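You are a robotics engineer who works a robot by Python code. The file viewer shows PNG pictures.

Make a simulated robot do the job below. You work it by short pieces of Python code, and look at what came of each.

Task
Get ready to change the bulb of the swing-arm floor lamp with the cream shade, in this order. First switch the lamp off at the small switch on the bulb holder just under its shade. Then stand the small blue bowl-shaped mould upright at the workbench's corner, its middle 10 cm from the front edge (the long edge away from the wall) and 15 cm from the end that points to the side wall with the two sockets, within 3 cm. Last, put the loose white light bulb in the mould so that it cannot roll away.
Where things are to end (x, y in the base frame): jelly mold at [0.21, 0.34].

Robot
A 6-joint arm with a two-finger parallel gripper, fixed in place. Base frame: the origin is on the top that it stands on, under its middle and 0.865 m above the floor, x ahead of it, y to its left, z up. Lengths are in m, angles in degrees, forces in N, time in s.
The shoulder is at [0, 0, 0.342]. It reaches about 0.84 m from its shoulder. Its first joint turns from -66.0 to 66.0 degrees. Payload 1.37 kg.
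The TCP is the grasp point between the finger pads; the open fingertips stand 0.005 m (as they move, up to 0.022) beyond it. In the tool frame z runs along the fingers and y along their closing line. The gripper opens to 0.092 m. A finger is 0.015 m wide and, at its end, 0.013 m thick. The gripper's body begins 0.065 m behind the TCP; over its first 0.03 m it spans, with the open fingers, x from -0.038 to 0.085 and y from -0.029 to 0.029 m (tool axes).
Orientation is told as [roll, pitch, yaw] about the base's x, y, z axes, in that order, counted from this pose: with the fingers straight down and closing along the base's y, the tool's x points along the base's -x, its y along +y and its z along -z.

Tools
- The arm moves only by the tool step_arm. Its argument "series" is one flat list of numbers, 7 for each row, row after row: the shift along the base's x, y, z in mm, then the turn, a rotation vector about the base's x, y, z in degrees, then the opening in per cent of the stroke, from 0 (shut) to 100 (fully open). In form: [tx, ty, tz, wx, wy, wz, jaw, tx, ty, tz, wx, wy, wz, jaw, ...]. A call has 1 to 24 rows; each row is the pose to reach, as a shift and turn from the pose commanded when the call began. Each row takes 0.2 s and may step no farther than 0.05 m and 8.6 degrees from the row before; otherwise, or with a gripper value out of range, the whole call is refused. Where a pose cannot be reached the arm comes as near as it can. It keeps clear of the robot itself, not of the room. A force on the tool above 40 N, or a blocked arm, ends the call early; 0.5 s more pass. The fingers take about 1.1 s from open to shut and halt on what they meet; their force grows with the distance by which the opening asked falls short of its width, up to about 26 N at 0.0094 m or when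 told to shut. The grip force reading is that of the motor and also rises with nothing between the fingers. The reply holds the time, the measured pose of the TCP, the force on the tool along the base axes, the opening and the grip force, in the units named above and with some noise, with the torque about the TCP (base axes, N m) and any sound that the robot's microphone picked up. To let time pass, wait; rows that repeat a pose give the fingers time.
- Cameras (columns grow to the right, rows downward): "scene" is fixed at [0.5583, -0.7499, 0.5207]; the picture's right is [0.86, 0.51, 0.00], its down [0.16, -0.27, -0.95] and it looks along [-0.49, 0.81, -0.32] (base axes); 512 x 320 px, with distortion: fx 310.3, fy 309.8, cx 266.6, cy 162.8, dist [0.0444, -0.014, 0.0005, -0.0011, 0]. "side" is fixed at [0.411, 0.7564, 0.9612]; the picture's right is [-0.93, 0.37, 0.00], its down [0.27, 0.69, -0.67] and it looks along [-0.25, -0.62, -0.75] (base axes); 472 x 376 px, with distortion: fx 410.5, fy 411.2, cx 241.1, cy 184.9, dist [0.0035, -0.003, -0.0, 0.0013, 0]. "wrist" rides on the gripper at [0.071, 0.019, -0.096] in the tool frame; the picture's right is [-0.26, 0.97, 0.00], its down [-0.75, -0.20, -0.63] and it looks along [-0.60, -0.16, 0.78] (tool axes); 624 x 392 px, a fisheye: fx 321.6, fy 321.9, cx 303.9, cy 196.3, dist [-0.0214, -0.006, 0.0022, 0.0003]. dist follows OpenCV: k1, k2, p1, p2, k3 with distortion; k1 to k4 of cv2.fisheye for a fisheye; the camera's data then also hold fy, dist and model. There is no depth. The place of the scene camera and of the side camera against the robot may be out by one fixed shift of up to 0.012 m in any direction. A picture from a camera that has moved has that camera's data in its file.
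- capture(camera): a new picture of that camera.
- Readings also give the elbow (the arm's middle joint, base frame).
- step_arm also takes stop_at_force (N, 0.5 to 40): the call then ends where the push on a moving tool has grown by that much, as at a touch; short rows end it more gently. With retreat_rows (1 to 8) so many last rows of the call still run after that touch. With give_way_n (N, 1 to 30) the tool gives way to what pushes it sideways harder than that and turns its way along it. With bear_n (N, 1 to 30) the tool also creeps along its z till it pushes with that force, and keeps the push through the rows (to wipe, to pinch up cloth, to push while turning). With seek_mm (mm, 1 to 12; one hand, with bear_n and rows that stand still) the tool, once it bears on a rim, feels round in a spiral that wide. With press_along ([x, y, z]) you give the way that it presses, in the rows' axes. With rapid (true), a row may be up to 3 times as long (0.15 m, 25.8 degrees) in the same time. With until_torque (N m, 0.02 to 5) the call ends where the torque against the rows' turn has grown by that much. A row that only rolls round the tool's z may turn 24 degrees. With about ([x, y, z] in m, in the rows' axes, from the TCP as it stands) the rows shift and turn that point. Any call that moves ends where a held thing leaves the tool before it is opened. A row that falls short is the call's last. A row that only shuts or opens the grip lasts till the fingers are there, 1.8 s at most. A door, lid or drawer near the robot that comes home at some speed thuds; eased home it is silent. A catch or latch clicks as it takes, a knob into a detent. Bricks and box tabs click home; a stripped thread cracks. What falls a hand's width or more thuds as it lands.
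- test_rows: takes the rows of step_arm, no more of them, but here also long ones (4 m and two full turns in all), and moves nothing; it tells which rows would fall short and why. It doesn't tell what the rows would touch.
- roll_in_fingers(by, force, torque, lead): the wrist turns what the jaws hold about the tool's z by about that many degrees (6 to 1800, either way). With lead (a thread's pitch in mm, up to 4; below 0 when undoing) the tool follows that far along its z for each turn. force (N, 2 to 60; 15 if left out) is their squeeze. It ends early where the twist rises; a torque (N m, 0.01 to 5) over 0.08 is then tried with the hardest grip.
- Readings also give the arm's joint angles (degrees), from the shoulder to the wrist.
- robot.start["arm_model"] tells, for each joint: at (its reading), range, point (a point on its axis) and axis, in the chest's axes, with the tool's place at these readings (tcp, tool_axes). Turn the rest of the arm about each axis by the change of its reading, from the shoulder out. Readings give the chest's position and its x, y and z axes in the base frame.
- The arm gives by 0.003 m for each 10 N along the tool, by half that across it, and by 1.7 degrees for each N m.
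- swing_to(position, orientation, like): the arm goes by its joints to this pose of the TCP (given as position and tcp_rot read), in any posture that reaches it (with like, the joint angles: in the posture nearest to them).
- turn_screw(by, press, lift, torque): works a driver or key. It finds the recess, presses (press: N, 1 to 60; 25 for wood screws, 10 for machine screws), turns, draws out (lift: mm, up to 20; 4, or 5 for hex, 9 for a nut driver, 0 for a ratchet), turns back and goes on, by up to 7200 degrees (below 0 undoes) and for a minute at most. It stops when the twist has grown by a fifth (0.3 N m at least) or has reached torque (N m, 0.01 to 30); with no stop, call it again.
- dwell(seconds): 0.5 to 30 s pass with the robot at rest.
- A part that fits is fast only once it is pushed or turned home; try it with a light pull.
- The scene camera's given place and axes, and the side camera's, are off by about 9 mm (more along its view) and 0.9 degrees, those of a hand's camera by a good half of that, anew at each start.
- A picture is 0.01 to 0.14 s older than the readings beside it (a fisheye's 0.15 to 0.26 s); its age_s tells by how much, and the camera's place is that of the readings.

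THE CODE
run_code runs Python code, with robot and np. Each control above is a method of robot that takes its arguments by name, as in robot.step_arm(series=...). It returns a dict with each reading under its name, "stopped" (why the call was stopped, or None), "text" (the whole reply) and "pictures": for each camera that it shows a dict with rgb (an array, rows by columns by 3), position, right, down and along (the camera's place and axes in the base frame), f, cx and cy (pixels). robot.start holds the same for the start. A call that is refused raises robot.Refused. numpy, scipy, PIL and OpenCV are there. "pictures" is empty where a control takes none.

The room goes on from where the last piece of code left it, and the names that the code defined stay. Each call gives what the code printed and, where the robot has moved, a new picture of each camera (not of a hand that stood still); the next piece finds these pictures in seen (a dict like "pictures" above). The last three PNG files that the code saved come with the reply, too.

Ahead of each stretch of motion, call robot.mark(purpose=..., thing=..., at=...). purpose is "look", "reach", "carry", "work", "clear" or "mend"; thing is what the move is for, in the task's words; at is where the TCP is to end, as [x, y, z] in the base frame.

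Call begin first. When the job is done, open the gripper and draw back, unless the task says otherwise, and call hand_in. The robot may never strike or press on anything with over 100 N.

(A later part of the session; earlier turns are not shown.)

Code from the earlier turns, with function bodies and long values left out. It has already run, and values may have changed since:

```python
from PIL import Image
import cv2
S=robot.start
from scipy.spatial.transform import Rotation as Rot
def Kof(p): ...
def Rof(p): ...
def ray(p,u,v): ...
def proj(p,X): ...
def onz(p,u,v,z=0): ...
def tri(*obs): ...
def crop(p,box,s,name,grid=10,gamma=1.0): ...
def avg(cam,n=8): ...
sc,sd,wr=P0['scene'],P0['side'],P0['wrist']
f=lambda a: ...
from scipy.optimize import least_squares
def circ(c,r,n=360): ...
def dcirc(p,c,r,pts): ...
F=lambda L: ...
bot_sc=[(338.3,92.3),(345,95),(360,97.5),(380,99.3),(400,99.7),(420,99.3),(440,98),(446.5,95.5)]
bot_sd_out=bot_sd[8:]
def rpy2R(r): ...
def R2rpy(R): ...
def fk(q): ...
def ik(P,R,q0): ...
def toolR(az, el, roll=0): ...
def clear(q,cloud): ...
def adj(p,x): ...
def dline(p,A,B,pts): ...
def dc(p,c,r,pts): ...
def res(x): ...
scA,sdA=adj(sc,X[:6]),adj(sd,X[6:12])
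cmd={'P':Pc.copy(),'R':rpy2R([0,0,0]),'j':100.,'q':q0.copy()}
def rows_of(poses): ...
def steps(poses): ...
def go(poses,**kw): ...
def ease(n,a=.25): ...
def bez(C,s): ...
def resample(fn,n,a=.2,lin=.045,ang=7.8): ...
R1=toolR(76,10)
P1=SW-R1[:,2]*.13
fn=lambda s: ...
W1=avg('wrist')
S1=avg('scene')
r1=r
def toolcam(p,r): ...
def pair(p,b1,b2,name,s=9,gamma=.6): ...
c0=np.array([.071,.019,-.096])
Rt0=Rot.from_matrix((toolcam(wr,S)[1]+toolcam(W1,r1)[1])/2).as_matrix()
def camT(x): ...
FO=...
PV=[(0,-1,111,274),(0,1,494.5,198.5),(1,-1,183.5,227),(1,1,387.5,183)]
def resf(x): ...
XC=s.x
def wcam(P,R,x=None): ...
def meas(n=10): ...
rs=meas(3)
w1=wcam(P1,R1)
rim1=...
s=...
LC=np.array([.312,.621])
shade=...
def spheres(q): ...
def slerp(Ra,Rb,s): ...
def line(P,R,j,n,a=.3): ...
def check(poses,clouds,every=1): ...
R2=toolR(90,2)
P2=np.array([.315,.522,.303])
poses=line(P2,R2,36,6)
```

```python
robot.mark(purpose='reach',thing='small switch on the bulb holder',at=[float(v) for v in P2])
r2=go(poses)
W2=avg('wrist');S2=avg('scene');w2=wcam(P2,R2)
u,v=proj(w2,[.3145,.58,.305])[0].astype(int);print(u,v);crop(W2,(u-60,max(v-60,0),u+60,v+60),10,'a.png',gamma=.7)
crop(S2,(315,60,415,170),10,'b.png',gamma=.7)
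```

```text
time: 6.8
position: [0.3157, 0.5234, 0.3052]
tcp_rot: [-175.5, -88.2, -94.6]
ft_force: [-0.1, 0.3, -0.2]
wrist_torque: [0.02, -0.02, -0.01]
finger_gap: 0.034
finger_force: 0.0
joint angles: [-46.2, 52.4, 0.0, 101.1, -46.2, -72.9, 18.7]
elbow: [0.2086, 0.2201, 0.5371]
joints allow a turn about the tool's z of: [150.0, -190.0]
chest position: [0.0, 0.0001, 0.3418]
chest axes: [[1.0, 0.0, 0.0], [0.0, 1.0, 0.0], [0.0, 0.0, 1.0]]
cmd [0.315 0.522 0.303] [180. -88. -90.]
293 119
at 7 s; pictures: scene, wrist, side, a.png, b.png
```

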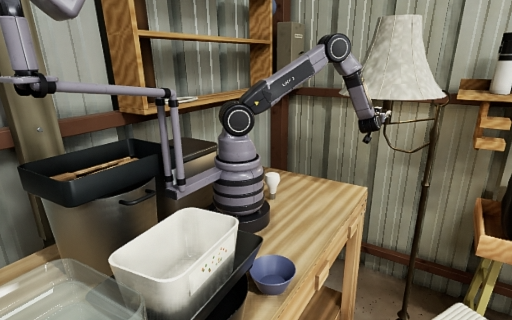

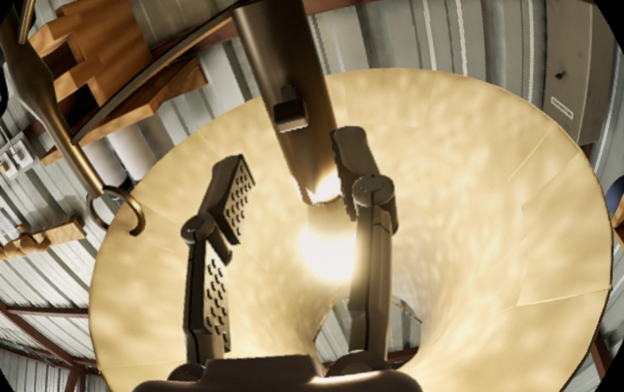

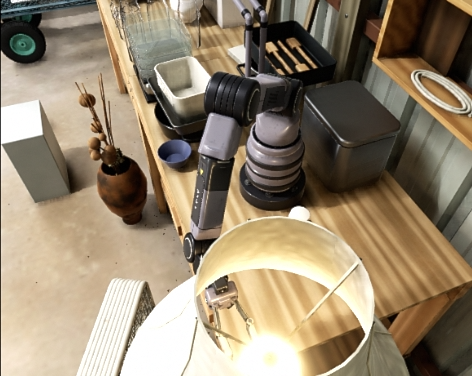

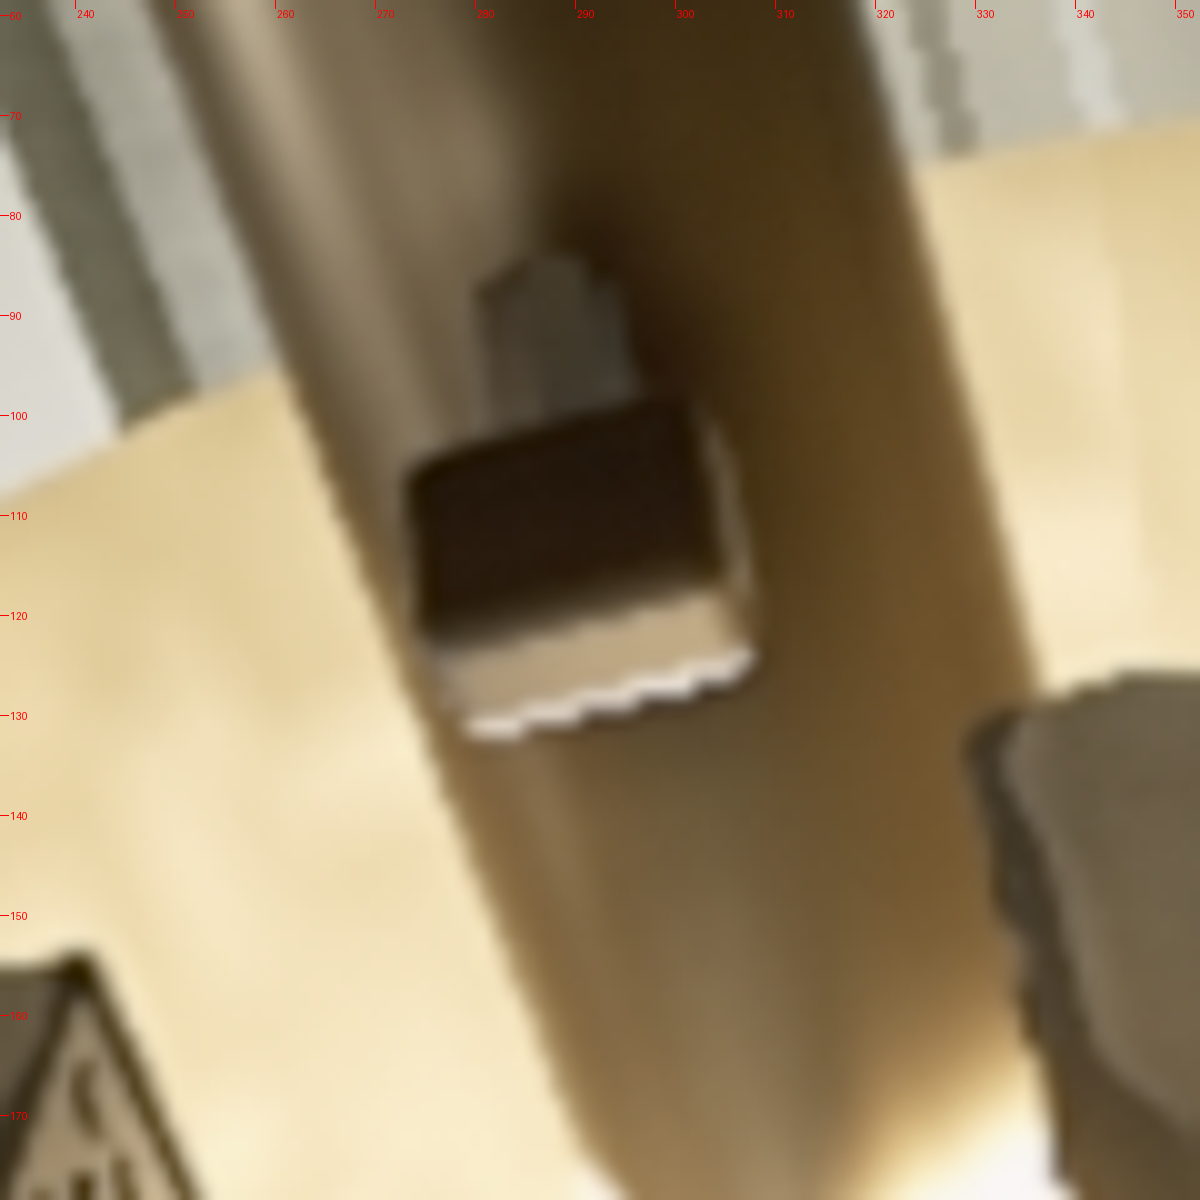

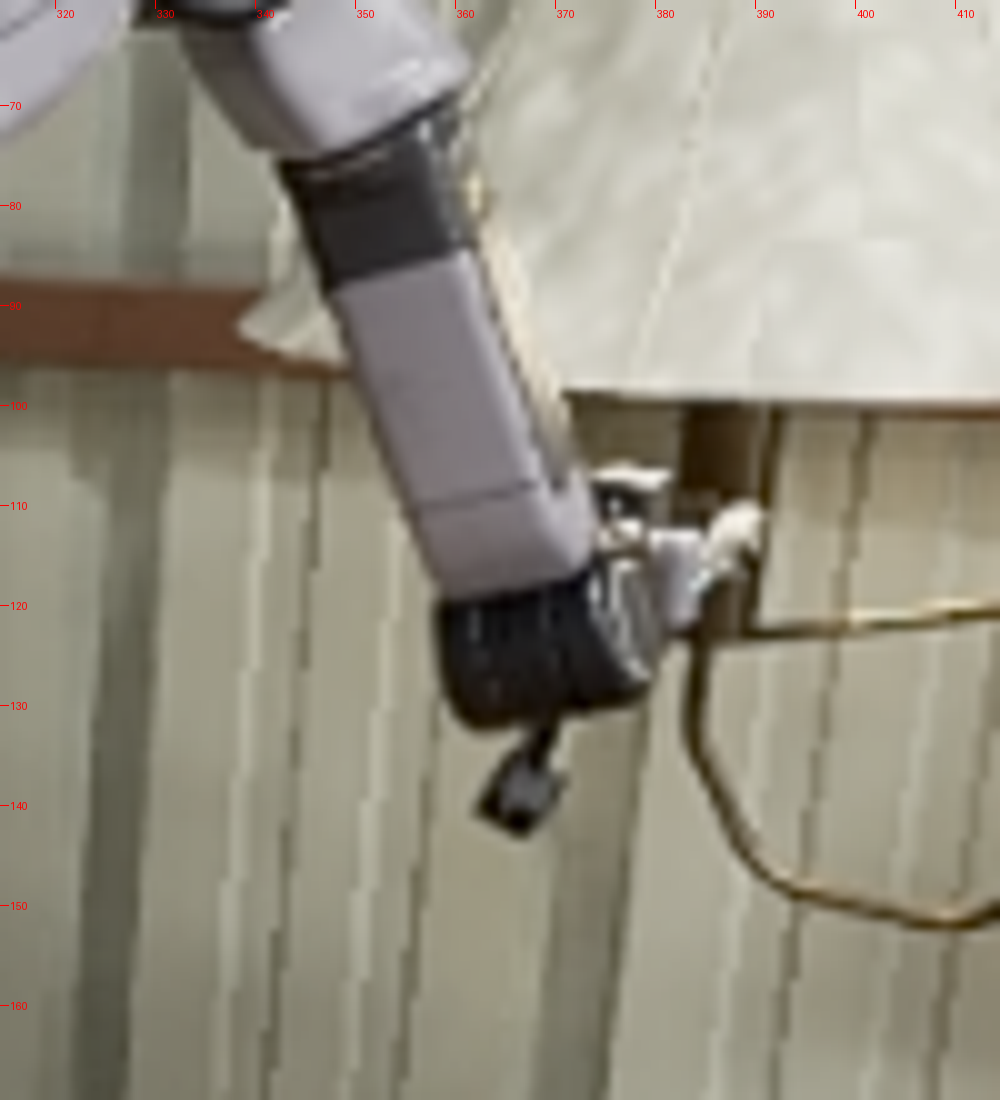

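```python
ps=[robot.capture(camera='wrist')['pictures']['wrist'] for _ in range(6)]
print(np.array([np.r_[p['position'],p['along']] for p in ps]))
def toolof(p):
    R=Rot.from_matrix(Rof(p)@Rt0.T).as_matrix();return p['position']-R@c0,R
for p,r_ in((wr,S),(W1,r1),(W2,r2)):
    P,R=toolof(p);Pf,Rf,_,_=fk(r_['joint angles']);Rm=rpy2R(r_['tcp_rot'])
    print(P,r_['position'],Pf,R[:,2],Rm[:,2],Rf[:,2])
hold1=[(259,31),(277,80),(296,130),(315,31),(329,80),(341,128)]
hold2=[(247,59),(260.5,95),(275.5,132),(290.5,173),(318,59),(323,76),(337,128)]
k1=dict(bl=(273.7,82),br=(295.3,78.7),fl=(272.5,97),fr=(294.6,94.3),tl=(275.8,102.3),tr=(298.3,101))
k2=dict(bl=(272.7,105.3),br=(302,97.3),fl=(274.3,124),fr=(305.3,117),tl=(278.7,133),tr=(308.5,125.3))
def fitkey(cams):
    def res(x):
        c=x[:3];az,el,ro=x[3:6];w,L,t=x[6:9];h=x[9:11];hr=x[11];R=toolR(az,el,ro);r=[]
        pt=dict(bl=(t/2,-w/2,L),br=(t/2,w/2,L),fl=(t/2,-w/2,0),fr=(t/2,w/2,0),tl=(-t/2,-w/2,0),tr=(-t/2,w/2,0))
        for p,k,hs in cams:
            for n in k:r+=list(proj(p,c+R@np.array(pt[n]))[0]-k[n])
            for u,v in hs:
                o,d=ray(p,u,v);d2=d[:2]/np.linalg.norm(d[:2]);e=h-o[:2];r.append((abs(d2[0]*e[1]-d2[1]*e[0])-hr)*1500)
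        r+=[el/5];return np.array(r)
    s=least_squares(res,[.315,.575,.305,90,0,0,.015,.018,.005,.312,.62,.019],x_scale=[.01]*3+[5]*3+[.01]*6);print(s.x,'\n',s.fun.round(1),'\n sd',.5*np.sqrt(np.diag(np.linalg.inv(s.jac.T@s.jac))));return s.x
for nm,(a,b) in dict(pic=(toolof(W1),toolof(W2)),read=[(np.array(r_['position']),rpy2R(r_['tcp_rot'])) for r_ in (r1,r2)]).items():
    w1,w2=wcam(*a),wcam(*b);print(nm);KX=fitkey([(w1,k1,hold1),(w2,k2,hold2)])
    print('stem',tri((w1,287.5,67),(w2,287,84)),tri((w1,282.7,68.5),(w2,280,88)),tri((w1,293.5,68.5),(w2,294,86.5)),proj(scA,KX[:3]))
```

```text
[[0.2954 0.4298 0.2298 0.1637 0.7618 0.6269]
 [0.2954 0.4298 0.2298 0.1637 0.7618 0.6269]
 [0.2954 0.4298 0.2298 0.1637 0.7618 0.6269]
 [0.2954 0.4298 0.2298 0.1637 0.7618 0.6269]
 [0.2954 0.4298 0.2298 0.1637 0.7618 0.6269]
 [0.2954 0.4298 0.2298 0.1637 0.7618 0.6269]]
[0.2351 0.2985 0.5298] [0.2366, 0.2971, 0.5277] [0.2364 0.2984 0.5284] [ 0.0004 -0.0031 -1.    ] [-0.     -0.0017 -1.    ] [ 0.0001  0.     -1.    ]
[0.2793 0.4753 0.2817] [0.2802, 0.4741, 0.2803] [0.2799 0.4754 0.281 ] [0.2355 0.9569 0.1698] [0.2368 0.9565 0.1702] [0.2345 0.9575 0.1682]
[0.3147 0.5235 0.3037] [0.3157, 0.5234, 0.3052] [0.3158 0.5228 0.3042] [0.0039 0.9995 0.0302] [0.0017 0.9995 0.0313] [0.0025 0.9995 0.0321]
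pic
[  0.3161   0.5841   0.3097  86.3829 -13.7221   2.1295   0.016    0.0157
   0.0066   0.3164   0.6353   0.0206] 
 [ 0.  -1.8  0.2 -2.1 -1.4 -1.1 -0.7 -1.9 -1.6 -0.  -1.8 -2.  -0.6 -0.2
 -1.  -0.8 -0.2 -0.4  0.9  1.3  0.3  2.   1.4  0.8  1.1  0.   0.3  1.
  0.4  1.2  1.1  1.  -0.3 -0.1  0.1  0.4  1.  -2.7] 
 sd [0.0002 0.0007 0.0004 0.9199 1.7865 0.8755 0.0002 0.0007 0.0003 0.0002
 0.0009 0.0001]
stem (array([0.3141, 0.6028, 0.2949]), [0.00143581283387013, 0.0014358128338700967]) (array([0.319 , 0.6057, 0.297 ]), [0.0012805321546627653, 0.0012805321546627637]) (array([0.3113, 0.6059, 0.2984]), [0.0013603549006726392, 0.0013603549006726146]) [[385.0461 108.9769]]
read
[  0.3171   0.5833   0.3102  86.2281 -13.2713   2.1048   0.016    0.0159
   0.0065   0.3167   0.632    0.0203] 
 [ 1.2 -0.1  1.2 -0.3 -0.2  0.7  0.3 -0.1 -0.6  1.6 -0.9 -0.3 -0.3 -0.1
 -0.9 -0.8 -0.1 -0.2 -0.   0.1 -0.6  0.7  0.5 -0.4  0.3 -1.3 -0.6 -0.1
 -0.4 -0.   1.1  0.9 -0.4 -0.3 -0.1  0.3  0.9 -2.7] 
 sd [0.0002 0.0007 0.0004 0.9042 1.7818 0.8703 0.0002 0.0007 0.0003 0.0002
 0.0009 0.0001]
stem (array([0.3157, 0.6039, 0.2958]), [0.0002496852774444767, 0.00024968527744447433]) (array([0.3205, 0.6067, 0.2978]), [8.74670810652635e-05, 8.74670810652938e-05]) (array([0.3128, 0.6069, 0.2993]), [0.00018167729687802966, 0.00018167729687805257]) [[385.2832 108.9058]]
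at 7 s; pictures: none, as the robot has not moved
```

```python
def enh(p,box,s,lo=0,hi=140):
    a=np.clip((p['rgb']-lo)/(hi-lo),0,1)*255;return crop(a,box,s,'t.png',grid=5,gamma=.75)
a=enh(W1,(262,58,310,112),19);b=enh(W2,(264,78,318,138),17)
im=Image.new('RGB',(a.width+b.width,a.height));im.paste(a,(0,0));im.paste(b,(a.width,0));im.save('a.png')
import os;os.remove('t.png')
# feature matches on rectified views
def rect(W,w,Rv,fv=330,sz=(1000,800)):
    uu,vv=np.meshgrid(np.arange(sz[0]),np.arange(sz[1]));d=np.c_[(uu.ravel()-sz[0]/2)/fv,(vv.ravel()-sz[1]/2)/fv,np.ones(uu.size)]@Rv.T
    m=proj(w,w['position']+d+1e-9).reshape(sz[1],sz[0],2).astype(np.float32);return cv2.remap(W['rgb'].astype(np.uint8),m[...,0],m[...,1],cv2.INTER_CUBIC),m
Rv=slerp(Rof(w1),Rof(w2),.5);i1,m1=rect(W1,w1,Rv);i2,m2=rect(W2,w2,Rv)
sift=cv2.SIFT_create(contrastThreshold=.015);g=lambda i:cv2.cvtColor(i,cv2.COLOR_RGB2GRAY)
ka,da=sift.detectAndCompute(g(i1),None);kb,db=sift.detectAndCompute(g(i2),None)
M=[]
for m,n in cv2.BFMatcher().knnMatch(da,db,k=2):
    if m.distance<.75*n.distance:
        uv=[proj(w,w['position']+Rv@np.array([(k[0]-500)/330,(k[1]-400)/330,1]))[0] for w,k in((w1,ka[m.queryIdx].pt),(w2,kb[m.trainIdx].pt))]
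        Xp,e=tri((w1,*uv[0]),(w2,*uv[1]));er=np.linalg.norm(proj(w1,Xp)[0]-uv[0])
        if er<2.5:M.append((uv[0],uv[1],Xp,er))
print(len(M));print(np.array([np.r_[m[0],m[2],m[3]] for m in M])[::3])
```

```text
169
[[ 46.8246 247.1061   3.6934   1.0651   1.7152   0.4441]
 [ 58.4174  69.0845   1.2638   1.0658   0.2801   0.148 ]
 [ 53.7719 260.0518   2.6259   0.8185   1.3478   0.6482]
 [ 63.3948  64.6869   1.2125   1.0583   0.2763   0.3593]
 [ 59.3181 103.0467   1.1736   0.9402   0.3617   0.1942]
 [ 61.4397 102.9215   1.2659   0.9998   0.3832   0.3618]
 [ 63.0169 262.0508   3.4591   1.0075   1.8646   0.3008]
 [ 62.526  144.5238   1.5028   1.0203   0.5579   0.2133]
 [ 66.3053 110.6277   1.4274   1.0918   0.4515   0.2108]
 [ 71.0045 278.6722   2.7727   0.8021   1.6541   0.305 ]
 [ 64.9943 195.4244   1.21     0.767    0.5979   2.2185]
 [ 67.3583 161.8789   1.3403   0.912    0.5714   0.0759]
 [ 68.0939 172.4918   1.3949   0.9085   0.6196   0.1057]
 [ 74.1295 259.2691   3.3313   1.0851   1.9085   0.1492]
 [ 79.388   86.5864   1.1283   1.008    0.3639   0.4744]
 [ 75.6714 158.2103   1.059    0.8106   0.4915   0.1575]
 [ 81.6326  98.2123   1.1501   1.0051   0.4032   0.4177]
 [ 79.6395 158.771    1.4522   1.0165   0.6477   0.1545]
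 [ 87.6358 154.2162   1.4039   1.0358   0.6476   0.0345]
 [ 90.2281 237.6337   2.4302   1.1096   1.4563   0.1416]
 [ 91.5087 165.5129   1.2057   0.9109   0.6101   0.2537]
 [ 93.0908 213.4878   1.466    0.8952   0.8555   0.4312]
 [ 96.6538 152.8943   1.       0.8409   0.5134   0.4418]
 [104.192  134.831    1.3097   1.0992   0.6187   0.0454]
 [104.0179 167.5511   1.012    0.8377   0.5654   0.0589]
 [107.3095 164.7783   1.0533   0.8755   0.589    0.106 ]
 [130.1203  13.2231   0.6561   0.86     0.2329   1.0808]
 [114.2953 121.8361   1.0376   0.9807   0.5119   0.218 ]
 [114.1506 172.55     1.3005   1.0196   0.7536   0.154 ]
 [118.3496 150.4841   1.0464   0.9348   0.5889   0.311 ]
 [121.7468 226.2773   0.7555   0.6366   0.5475   1.3943]
 [125.6044 147.1331   0.9937   0.9276   0.5771   0.484 ]
 [127.5616 198.0025   0.4889   0.5437   0.3597   0.7411]
 [147.2121  29.2709   0.6726   0.902    0.2836   0.468 ]
 [134.0893 198.9487   0.3618   0.4755   0.2825   0.3391]
 [137.5108 131.3822   0.5151   0.6228   0.3392   0.3724]
 [144.2843 218.8803   0.4675   0.5285   0.3733   1.0191]
 [151.9542 156.2606   0.532    0.6319   0.3855   0.504 ]
 [172.9546 115.4284   0.7268   0.9005   0.4933   0.5366]
 [171.8599 160.7384   0.5184   0.6437   0.4071   0.2643]
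 [182.8581 139.5195   0.5137   0.677    0.4028   0.7694]
 [247.8551  74.4963   0.3755   0.6577   0.3241   2.4599]
 [263.4844   5.6212   0.323    0.6169   0.2494   1.4802]
 [300.85   258.2841   0.4038   0.633    0.6234   0.0073]
 [344.6707 160.1419   0.3076   0.66     0.4476   1.8087]
 [417.892   82.471    0.2154   0.7725   0.4196   0.0354]
 [420.0545 101.3848   0.2154   0.7528   0.4363   0.0202]
 [433.3569 185.2232   0.2054   0.6759   0.5105   0.238 ]
 [455.0982 110.3914   0.1761   0.7159   0.4258   0.0778]
 [496.3974 177.9287   0.1525   0.607    0.4238   0.0182]
 [583.6277  96.5832  -0.3253   1.1353   0.6688   0.7735]
 [590.4467  95.2139  -0.3402   1.1205   0.6545   0.1733]
 [594.5705  94.7857  -0.3586   1.1247   0.6527   0.706 ]
 [598.0513 102.5993  -0.3374   1.0714   0.6455   0.045 ]
 [599.5231  71.8103  -0.3148   1.0743   0.551    0.127 ]
 [601.4609  76.2641  -0.3138   1.0599   0.5559   0.032 ]
 [607.9713 116.3088  -0.3412   1.0151   0.6474   0.0812]]
at 7 s; pictures: a.png
```

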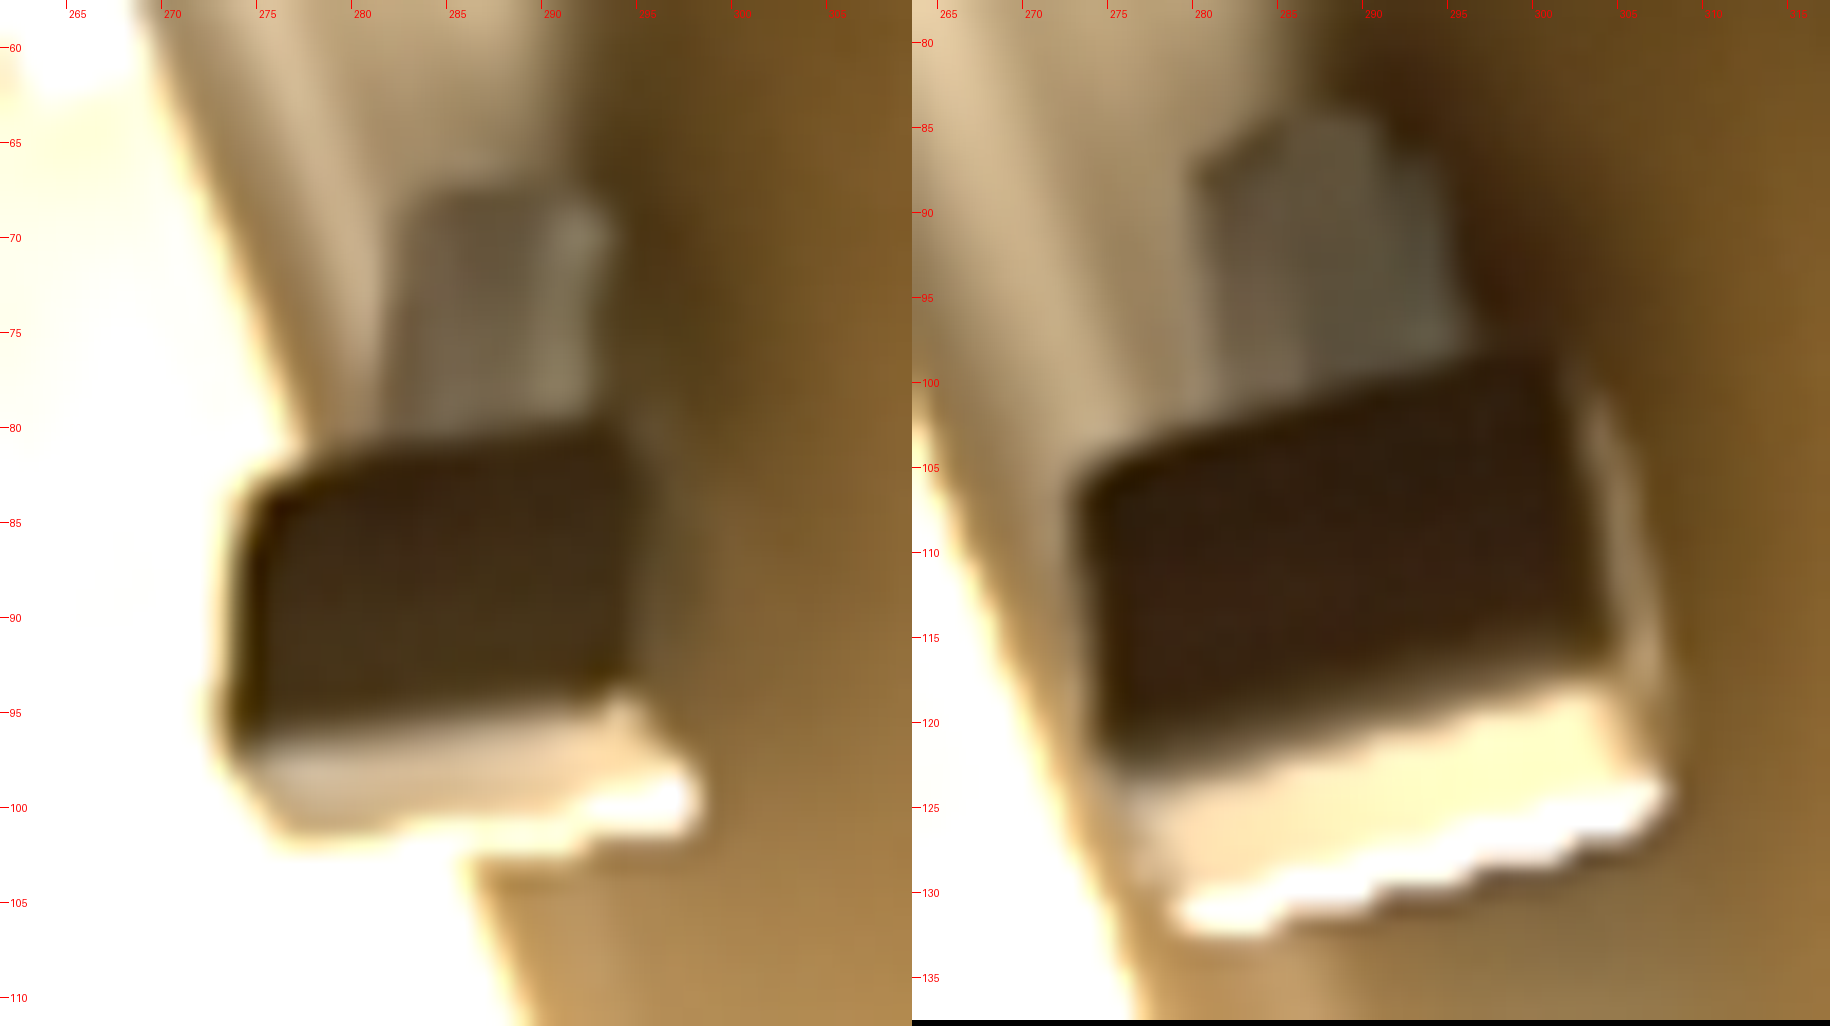

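```python
def nrm(p,a,b):
    n=np.cross(ray(p,*a)[1],ray(p,*b)[1]);return n
def dirfit(L):
    N=np.array([nrm(*l) for l in L]);u,s,vt=np.linalg.svd(N);d=vt[-1];d*=np.sign(d[np.argmax(abs(d))]);return d,np.degrees([np.arctan2(d[1],d[0]),np.arcsin(d[2])]),(N@d*321).round(2)
Ls=[(w1,(282.6,69),(281.2,80)),(w1,(293.5,69.5),(292.5,79)),(w2,(280,88.5),(281.3,101)),(w2,(294.5,87.5),(296,97.5))]
Lp=[(w1,(273.9,84),(273,96)),(w1,(295.2,82),(294.6,93)),(w2,(272.9,106.5),(274.3,122)),(w2,(301.8,99.5),(305,115.5))]
Lw=[(w1,(275,96.9),(292,94.8)),(w1,(278,81.8),(292,79.8)),(w2,(277,123),(303,117)),(w2,(277,103.7),(298,98.5))]
Lt=[(w1,(294.6,94),(298.3,99.5)),(w1,(272.7,97),(276,101.8)),(w2,(274.5,124),(278.5,132)),(w2,(305,117),(308,124))]
for L in (Ls,Lp,Ls+Lp,Lw,Lt):print(dirfit(L))
for l in Ls+Lp+Lw:
    d=np.cross(nrm(*l),[0,0,1]);print(np.degrees(np.arctan2(d[1],d[0]))%180)
rim2=[(90,310),(94,262),(108,218),(170,150),(233,109),(260,96),(324,76),(352,70.5),(400,68),(460,75),(520,98),(570,136),(603,190),(612,250),(604,305),(580,355),(100,365)]
s=least_squares(lambda x:np.r_[dc(w1,x[:3],x[3],rim1),dc(w2,x[:3],x[3],rim2)],[.317,.62,.369,.2],x_scale=.01);print('rim',s.x,s.fun.round(1))
a=enh(S1,(376,102,394,120),50,0,130);a.save('a.png');os.remove('t.png')
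print(S1['rgb'][105:116,380:390,2].round(0))
```

```text
(array([ 0.0011,  0.9216, -0.3883]), array([ 89.9298, -22.846 ]), array([-0.  ,  0.  ,  0.01, -0.01]))
(array([ 0.0094,  0.894 , -0.448 ]), array([ 89.3948, -26.6123]), array([-0.16, -0.02,  0.3 , -0.16]))
(array([ 0.01  ,  0.9115, -0.4111]), array([ 89.3685, -24.2735]), array([ 0.21,  0.18,  0.19,  0.12, -0.36, -0.17,  0.15, -0.22]))
(array([ 0.9996,  0.0261, -0.0095]), array([ 1.4969, -0.5454]), array([-0.02, -0.08,  0.11, -0.07]))
(array([-0.0189,  0.3628,  0.9317]), array([92.975 , 68.6985]), array([ 0.17, -0.11, -0.15,  0.12]))
79.34965160131287
80.47699860885525
84.98029103878406
86.42490905915662
76.89784797136247
79.54889187125218
83.89911397780574
86.20201538865844
2.2369517254197433
1.8332727276792298
3.1735417937874217
2.3569726979271763
rim [0.3147 0.6324 0.3784 0.2099] [-0.3 -0.5  0.1  2.3  0.   1.8  0.8  0.8  1.3 -0.4 -1.5  0.4  0.3 -0.1
 -0.9  0.4  0.4 -1.2  1.   0.9  0.4 -1.4 -4.6  0.4  1.5  1.2  1.1  0.3
  0.5  0.1  0.  -1.6 -2.4 -0.7 -0.   3.1 -0.4]
[[51. 53. 40.  2.  0.  1.  3.  6. 11. 16.]
 [51. 56. 38.  1.  0.  2.  3.  7. 11. 16.]
 [49. 56. 37.  0.  0.  0.  2.  8. 11. 16.]
 [50. 52. 21.  0.  0.  0.  1.  6. 11. 18.]
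 [52. 46. 11. 12.  8. 18. 22.  3. 10. 22.]
 [55. 45. 12. 22. 20. 28. 41. 10. 11. 26.]
 [55. 40.  7. 17. 17. 16. 21. 11. 12. 31.]
 [54. 43.  0.  2.  1.  0.  4. 10. 14. 39.]
 [56. 41.  0.  0.  0.  1.  4. 10. 16. 43.]
 [61. 39.  0.  0.  2.  4.  7. 11. 19. 45.]
 [64. 31.  0.  1.  2.  4.  8. 11. 22. 42.]]
at 7 s; pictures: a.png
```

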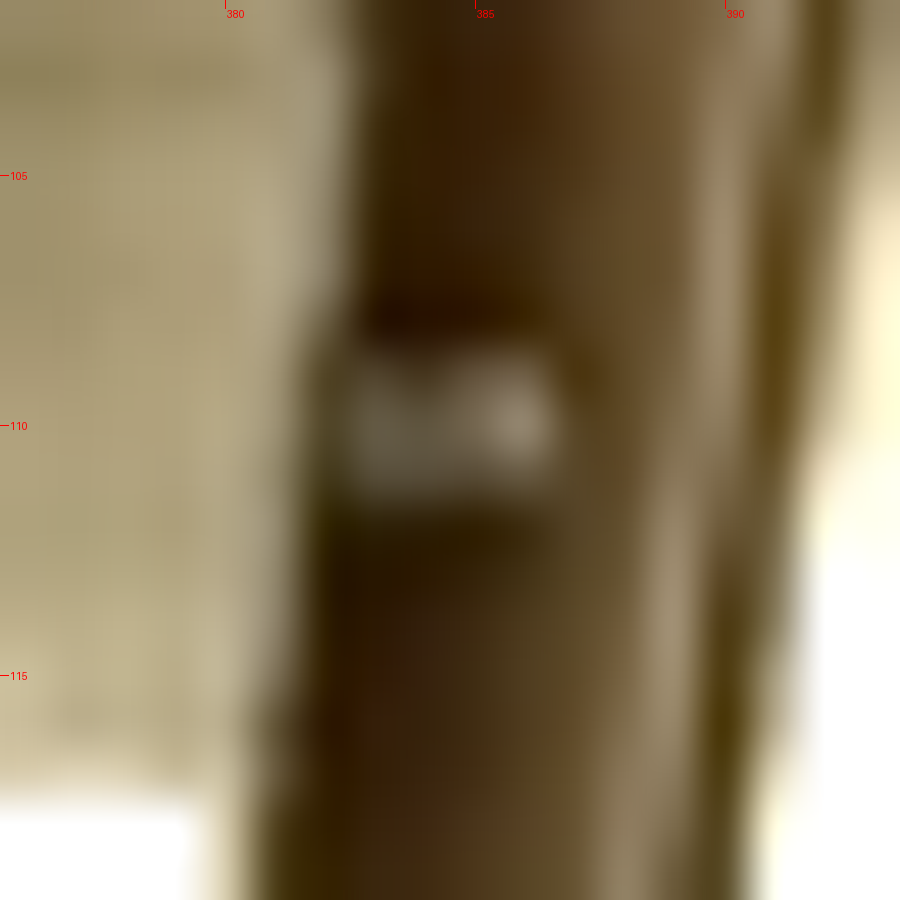

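```python
R3=toolR(90,10);T3=np.array([.3168,.5935,.329]);P3=T3-R3[:,2]*.022
C=[cmd['P'],[.316,.535,.322],P3]
poses=[(bez(C,s),slerp(cmd['R'],R3,min(1,s*1.25)),max(0,36*(1-s*1.3))) for s in ease(8,.3)]
check(poses,[shade])
print([(P+R[:,2]*.022+R[:,0]*.0076)[1:] for P,R,j in poses])
```

```text
0 [0.3151 0.5229 0.3043] [-46.  53.   0. 101. -46. -74.  19.] 0.0 [(0.024, 'box')]
1 [0.3153 0.5267 0.3086] [-47.  53.   0. 100. -45. -74.  19.] 0.0 [(0.022, 'box')]
2 [0.3156 0.5331 0.3138] [-47.  53.   0.  99. -45. -75.  19.] 0.0 [(0.021, 'box')]
3 [0.316  0.541  0.3181] [-48.  54.   0.  97. -43. -76.  19.] 0.0 [(0.023, 'box')]
4 [0.3163 0.5504 0.3214] [-49.  55.   0.  95. -42. -76.  20.] 0.0 [(0.027, 'box')]
5 [0.3165 0.5611 0.3238] [-49.  56.   0.  93. -41. -76.  20.] 0.0 [(0.031, 'wrist')]
6 [0.3167 0.5694 0.325 ] [-50.  57.   0.  91. -41. -75.  21.] 0.0 [(0.028, 'fore')]
7 [0.3168 0.5718 0.3252] [-50.  57.   0.  90. -41. -75.  21.] 0.0 [(0.026, 'fore')]
(np.float64(0.0109), np.float64(1.73))
[array([0.5452, 0.2976]), array([0.5491, 0.3024]), array([0.5557, 0.3082]), array([0.5638, 0.3132]), array([0.5733, 0.3173]), array([0.5841, 0.3202]), array([0.5924, 0.3213]), array([0.5948, 0.3215])]
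at 7 s; pictures: none, as the robot has not moved
```

```python
robot.mark(purpose='reach',thing='small switch on the bulb holder',at=[float(v) for v in P3])
r3=go(poses)
W3=avg('wrist');w3=wcam(np.array(r3['position']),rpy2R(r3['tcp_rot']))
u,v=proj(w3,[.317,.583,.310])[0];print(u,v);u,v=int(u),int(v);crop(W3,(u-60,max(v-60,0),u+60,v+60),10,'a.png',gamma=.6)
```

```text
time: 8.9
position: [0.3176, 0.5742, 0.3263]
tcp_rot: [178.7, -80.0, -88.8]
ft_force: [0.3, 0.3, 1.0]
wrist_torque: [0.03, -0.01, 0.04]
finger_gap: 0.0
finger_force: 20.8
joint angles: [-50.3, 56.9, 0.0, 90.1, -40.6, -74.4, 21.3]
elbow: [0.2005, 0.2445, 0.5106]
joints allow a turn about the tool's z of: [150.0, -190.0]
chest position: [0.0, 0.0001, 0.3418]
chest axes: [[1.0, 0.0, 0.0], [0.0, 1.0, 0.0], [0.0, 0.0, 1.0]]
cmd [0.3168 0.5718 0.3252] [180. -80. -90.]
275.2674266158311 140.18012234193213
at 9 s; pictures: scene, wrist, side, a.png
```

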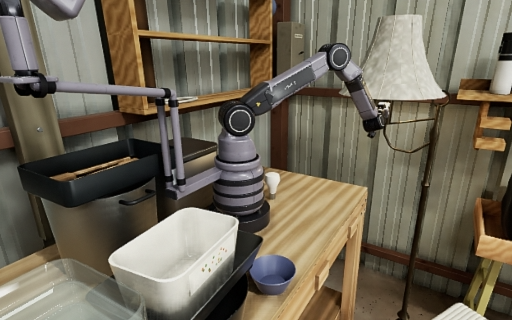

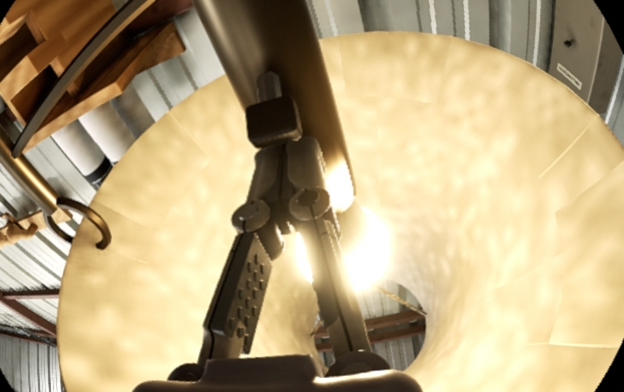

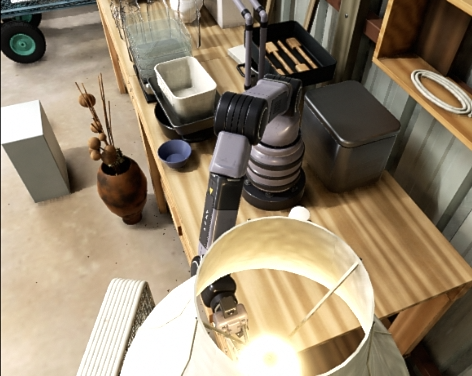

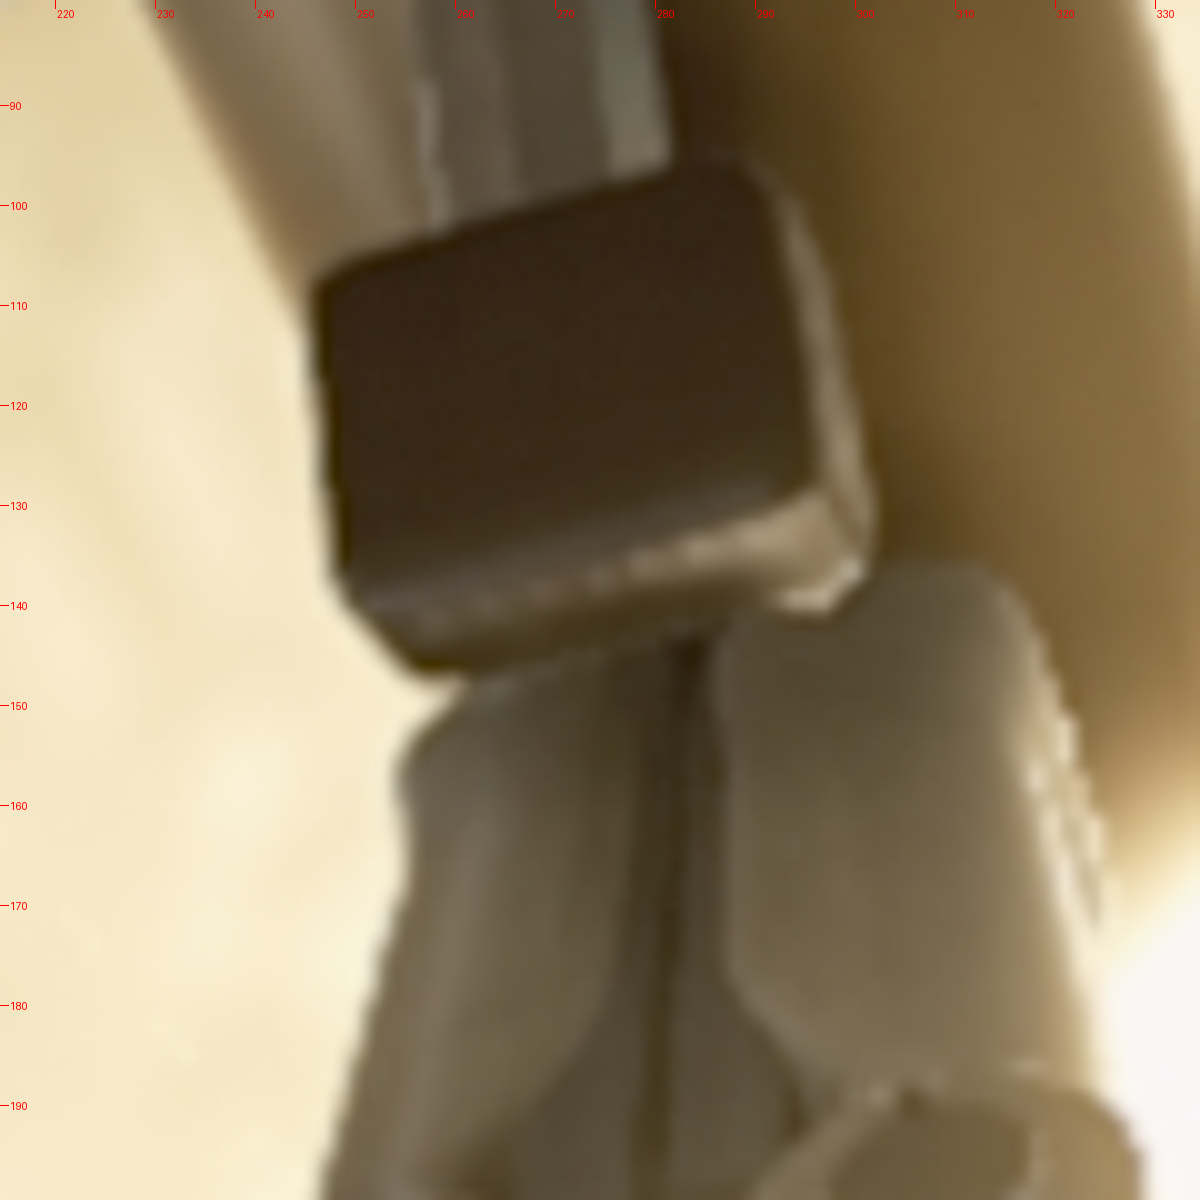

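```python
P4=P3+np.array([0,-.002,-.025])
robot.mark(purpose='work',thing='small switch on the bulb holder',at=[float(v) for v in P4])
r4=go(line(P4,R3,0,7),stop_at_force=8)
W4=avg('wrist',4);crop(W4,(215,30,345,190),7,'a.png',gamma=.6)
```

```text
time: 10.5
position: [0.3161, 0.5699, 0.303]
tcp_rot: [178.7, -80.1, -88.8]
ft_force: [0.0, -0.1, 0.7]
wrist_torque: [-0.01, 0.02, 0.0]
finger_gap: 0.0
finger_force: 21.3
joint angles: [-50.2, 59.9, 0.0, 89.7, -40.3, -76.4, 19.6]
elbow: [0.2067, 0.2473, 0.4961]
joints allow a turn about the tool's z of: [150.0, -190.0]
chest position: [0.0, 0.0001, 0.3418]
chest axes: [[1.0, 0.0, 0.0], [0.0, 1.0, 0.0], [0.0, 0.0, 1.0]]
heard: click
cmd [0.3168 0.5698 0.3002] [180. -80. -90.]
at 11 s; pictures: scene, wrist, side, a.png
```

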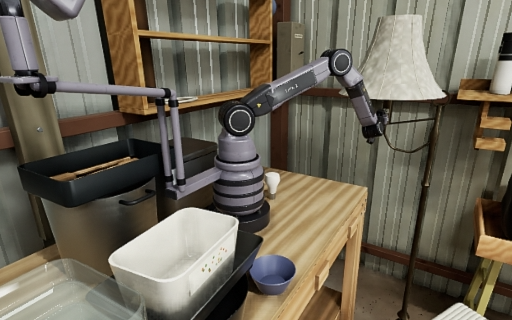

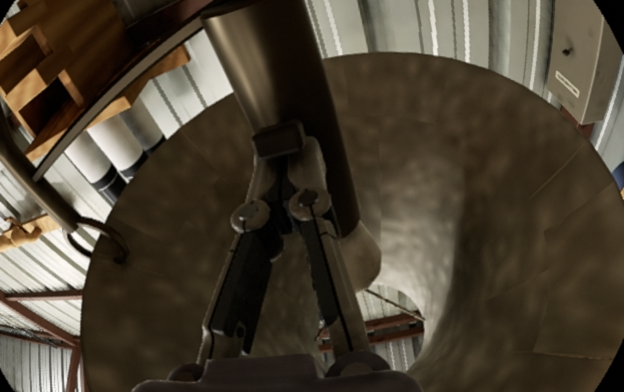

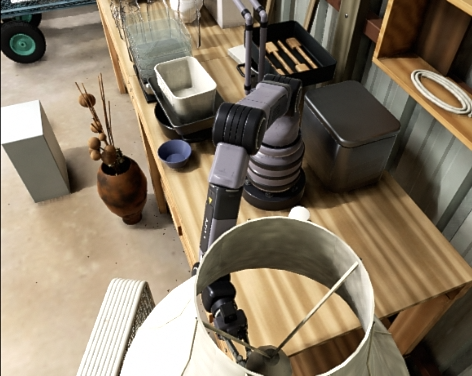

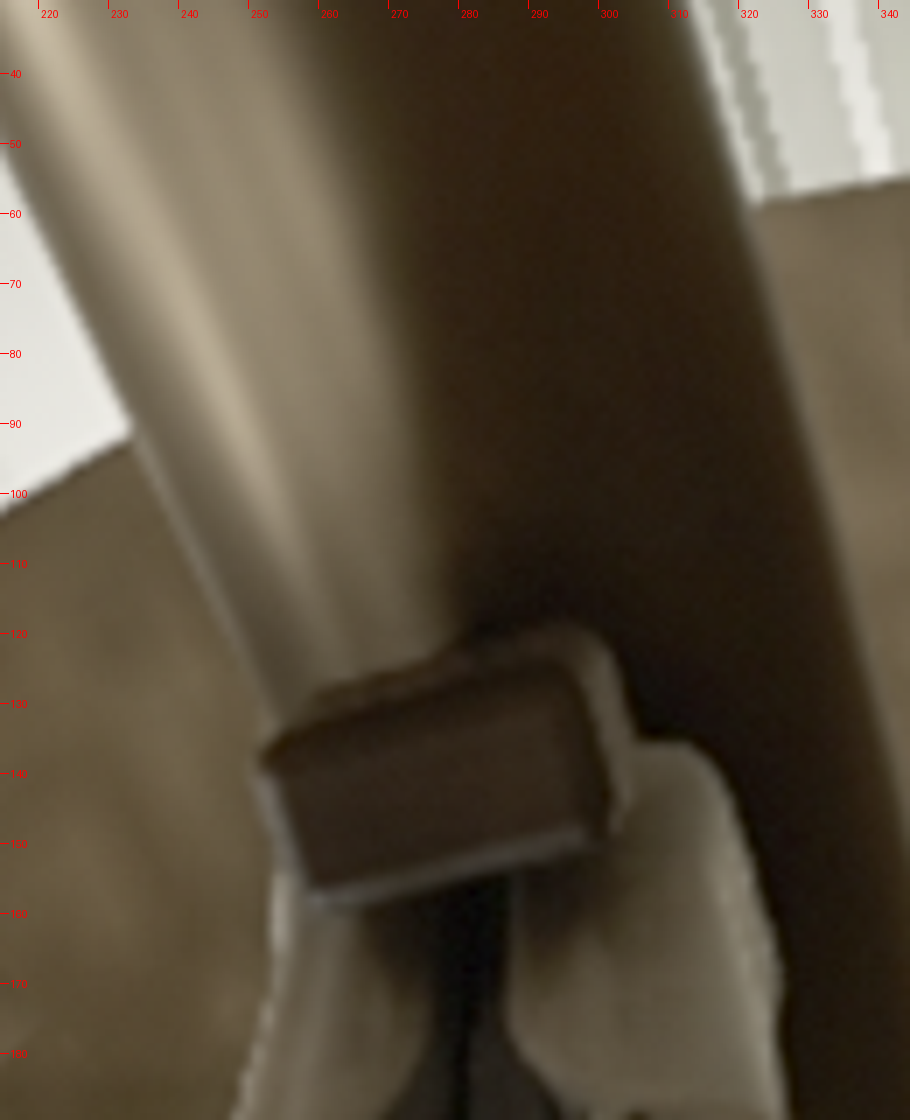

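```python
print('pan corner',tri((scA,f(787),f(713)),(sdA,174,126)))
print('tub corner',tri((scA,f(712),f(657)),(sdA,f(530),f(295))),tri((scA,f(570),f(623)),(sdA,f(640),f(268))),tri((scA,f(490),f(838)),(sdA,f(467),f(197))))
print('stand',tri((scA,f(510),f(280)),(sdA,257,14)))
def wallR(phi,tilt,flip=1):
    p=np.radians(phi);t=np.radians(tilt);rad=np.array([np.cos(p),np.sin(p),0]);z=-np.sin(t)*rad+np.array([0,0,-np.cos(t)]);x=flip*np.array([-np.sin(p),np.cos(p),0]);return np.c_[x,np.cross(z,x),z]
for c,seed in(([.252,-.217],[30,50,0,120,0,30,0]),([.21,.34],[-45,50,0,120,0,30,100])):
  for phi in (0,20,40):
    R=wallR(phi,23);P=np.array([c[0]+.052*np.cos(np.radians(phi)),c[1]+.052*np.sin(np.radians(phi)),.04]);q,e=ik(P,R,seed);print(phi,P,q.round(0),round(e,2),clear(q,shade))
B=np.array([.017,.193,.082])
for az in (150,165,180,195,210):
  for el in (-15,-30,-45):
    for roll,seed in((180,[-50,40,0,140,-60,60,100]),(180,[-50,40,0,140,60,60,0])):
      R=toolR(az,el,roll);q,e=ik(B,R,seed)
      if e<1:print(az,el,q.round(0),fk(q)[2][4]);break
```

```text
pan corner (array([ 0.2357, -0.2328,  0.1285]), [0.001464428479794504, 0.001464428479794487])
tub corner (array([ 0.2067, -0.2841,  0.1917]), [0.0018679603811157933, 0.0018679603811158302]) (array([ 0.0832, -0.2938,  0.1891]), [0.0032555769396511334, 0.003255576939651163]) (array([ 0.2215, -0.4905,  0.1906]), [0.004420653578585266, 0.00442065357858541])
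stand (array([-0.0261, -0.2255,  0.4369]), [0.005577796777450487, 0.005577796777450598])
0 [ 0.304 -0.217  0.04 ] [ 30.  62.   0. 102. -19.  37.  77.] 0.0 (np.float64(0.4396303477655161), 'upper')
20 [ 0.3009 -0.1992  0.04  ] [ 25.  61.   0. 108. -32.  31.  75.] 0.0 (np.float64(0.4389211177639996), 'upper')
40 [ 0.2918 -0.1836  0.04  ] [ 21.  60.   0. 116. -53.  25.  82.] 0.0 (np.float64(0.4356532251879319), 'upper')
0 [0.262 0.34  0.04 ] [-45.  65.   0.  91.  24.  43. 115.] 0.0 (np.float64(0.0762807227874083), 'fore')
20 [0.2589 0.3578 0.04  ] [-49.  68.   0.  83.  14.  50. 108.] 0.0 (np.float64(0.04753640772355676), 'fore')
40 [0.2498 0.3734 0.04  ] [-54.  69.   0.  78.   7.  55.  99.] 0.0 (np.float64(0.02609618880867462), 'fore')
150 -15 [-29.  81.   0. 138.  75.  59. -39.] [0.1793 0.0993 0.1322]
150 -30 [-34.  73.   0. 146.  92.  51. -48.] [0.1625 0.109  0.179 ]
165 -15 [-36.  77.   0. 132.  62.  59. -26.] [0.198  0.1445 0.1322]
165 -30 [-40.  70.   0. 140.  75.  47. -34.] [0.1793 0.1495 0.179 ]
180 -15 [-43.  75.   0. 126.  50.  60. -17.] [0.2044 0.193  0.1322]
180 -30 [-46.  67.   0. 134.  59.  47. -21.] [0.185 0.193 0.179]
180 -45 [-51.  61.   0. 142.  76.  35. -32.] [0.1542 0.193  0.2192]
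195 -15 [-51.  74.   0. 121.  39.  64.  -9.] [0.198  0.2415 0.1322]
195 -30 [-53.  66.   0. 129.  45.  49. -12.] [0.1793 0.2365 0.179 ]
195 -45 [-57.  59.   0. 137.  57.  34. -20.] [0.1495 0.2285 0.2192]
210 -15 [-58.  73.   0. 116.  29.  67.  -5.] [0.1793 0.2867 0.1322]
210 -30 [-60.  66.   0. 124.  33.  52.  -6.] [0.1625 0.277  0.179 ]
210 -45 [-63.  59.   0. 133.  41.  35. -11.] [0.1358 0.2616 0.2192]
at 11 s; pictures: none, as the robot has not moved
```

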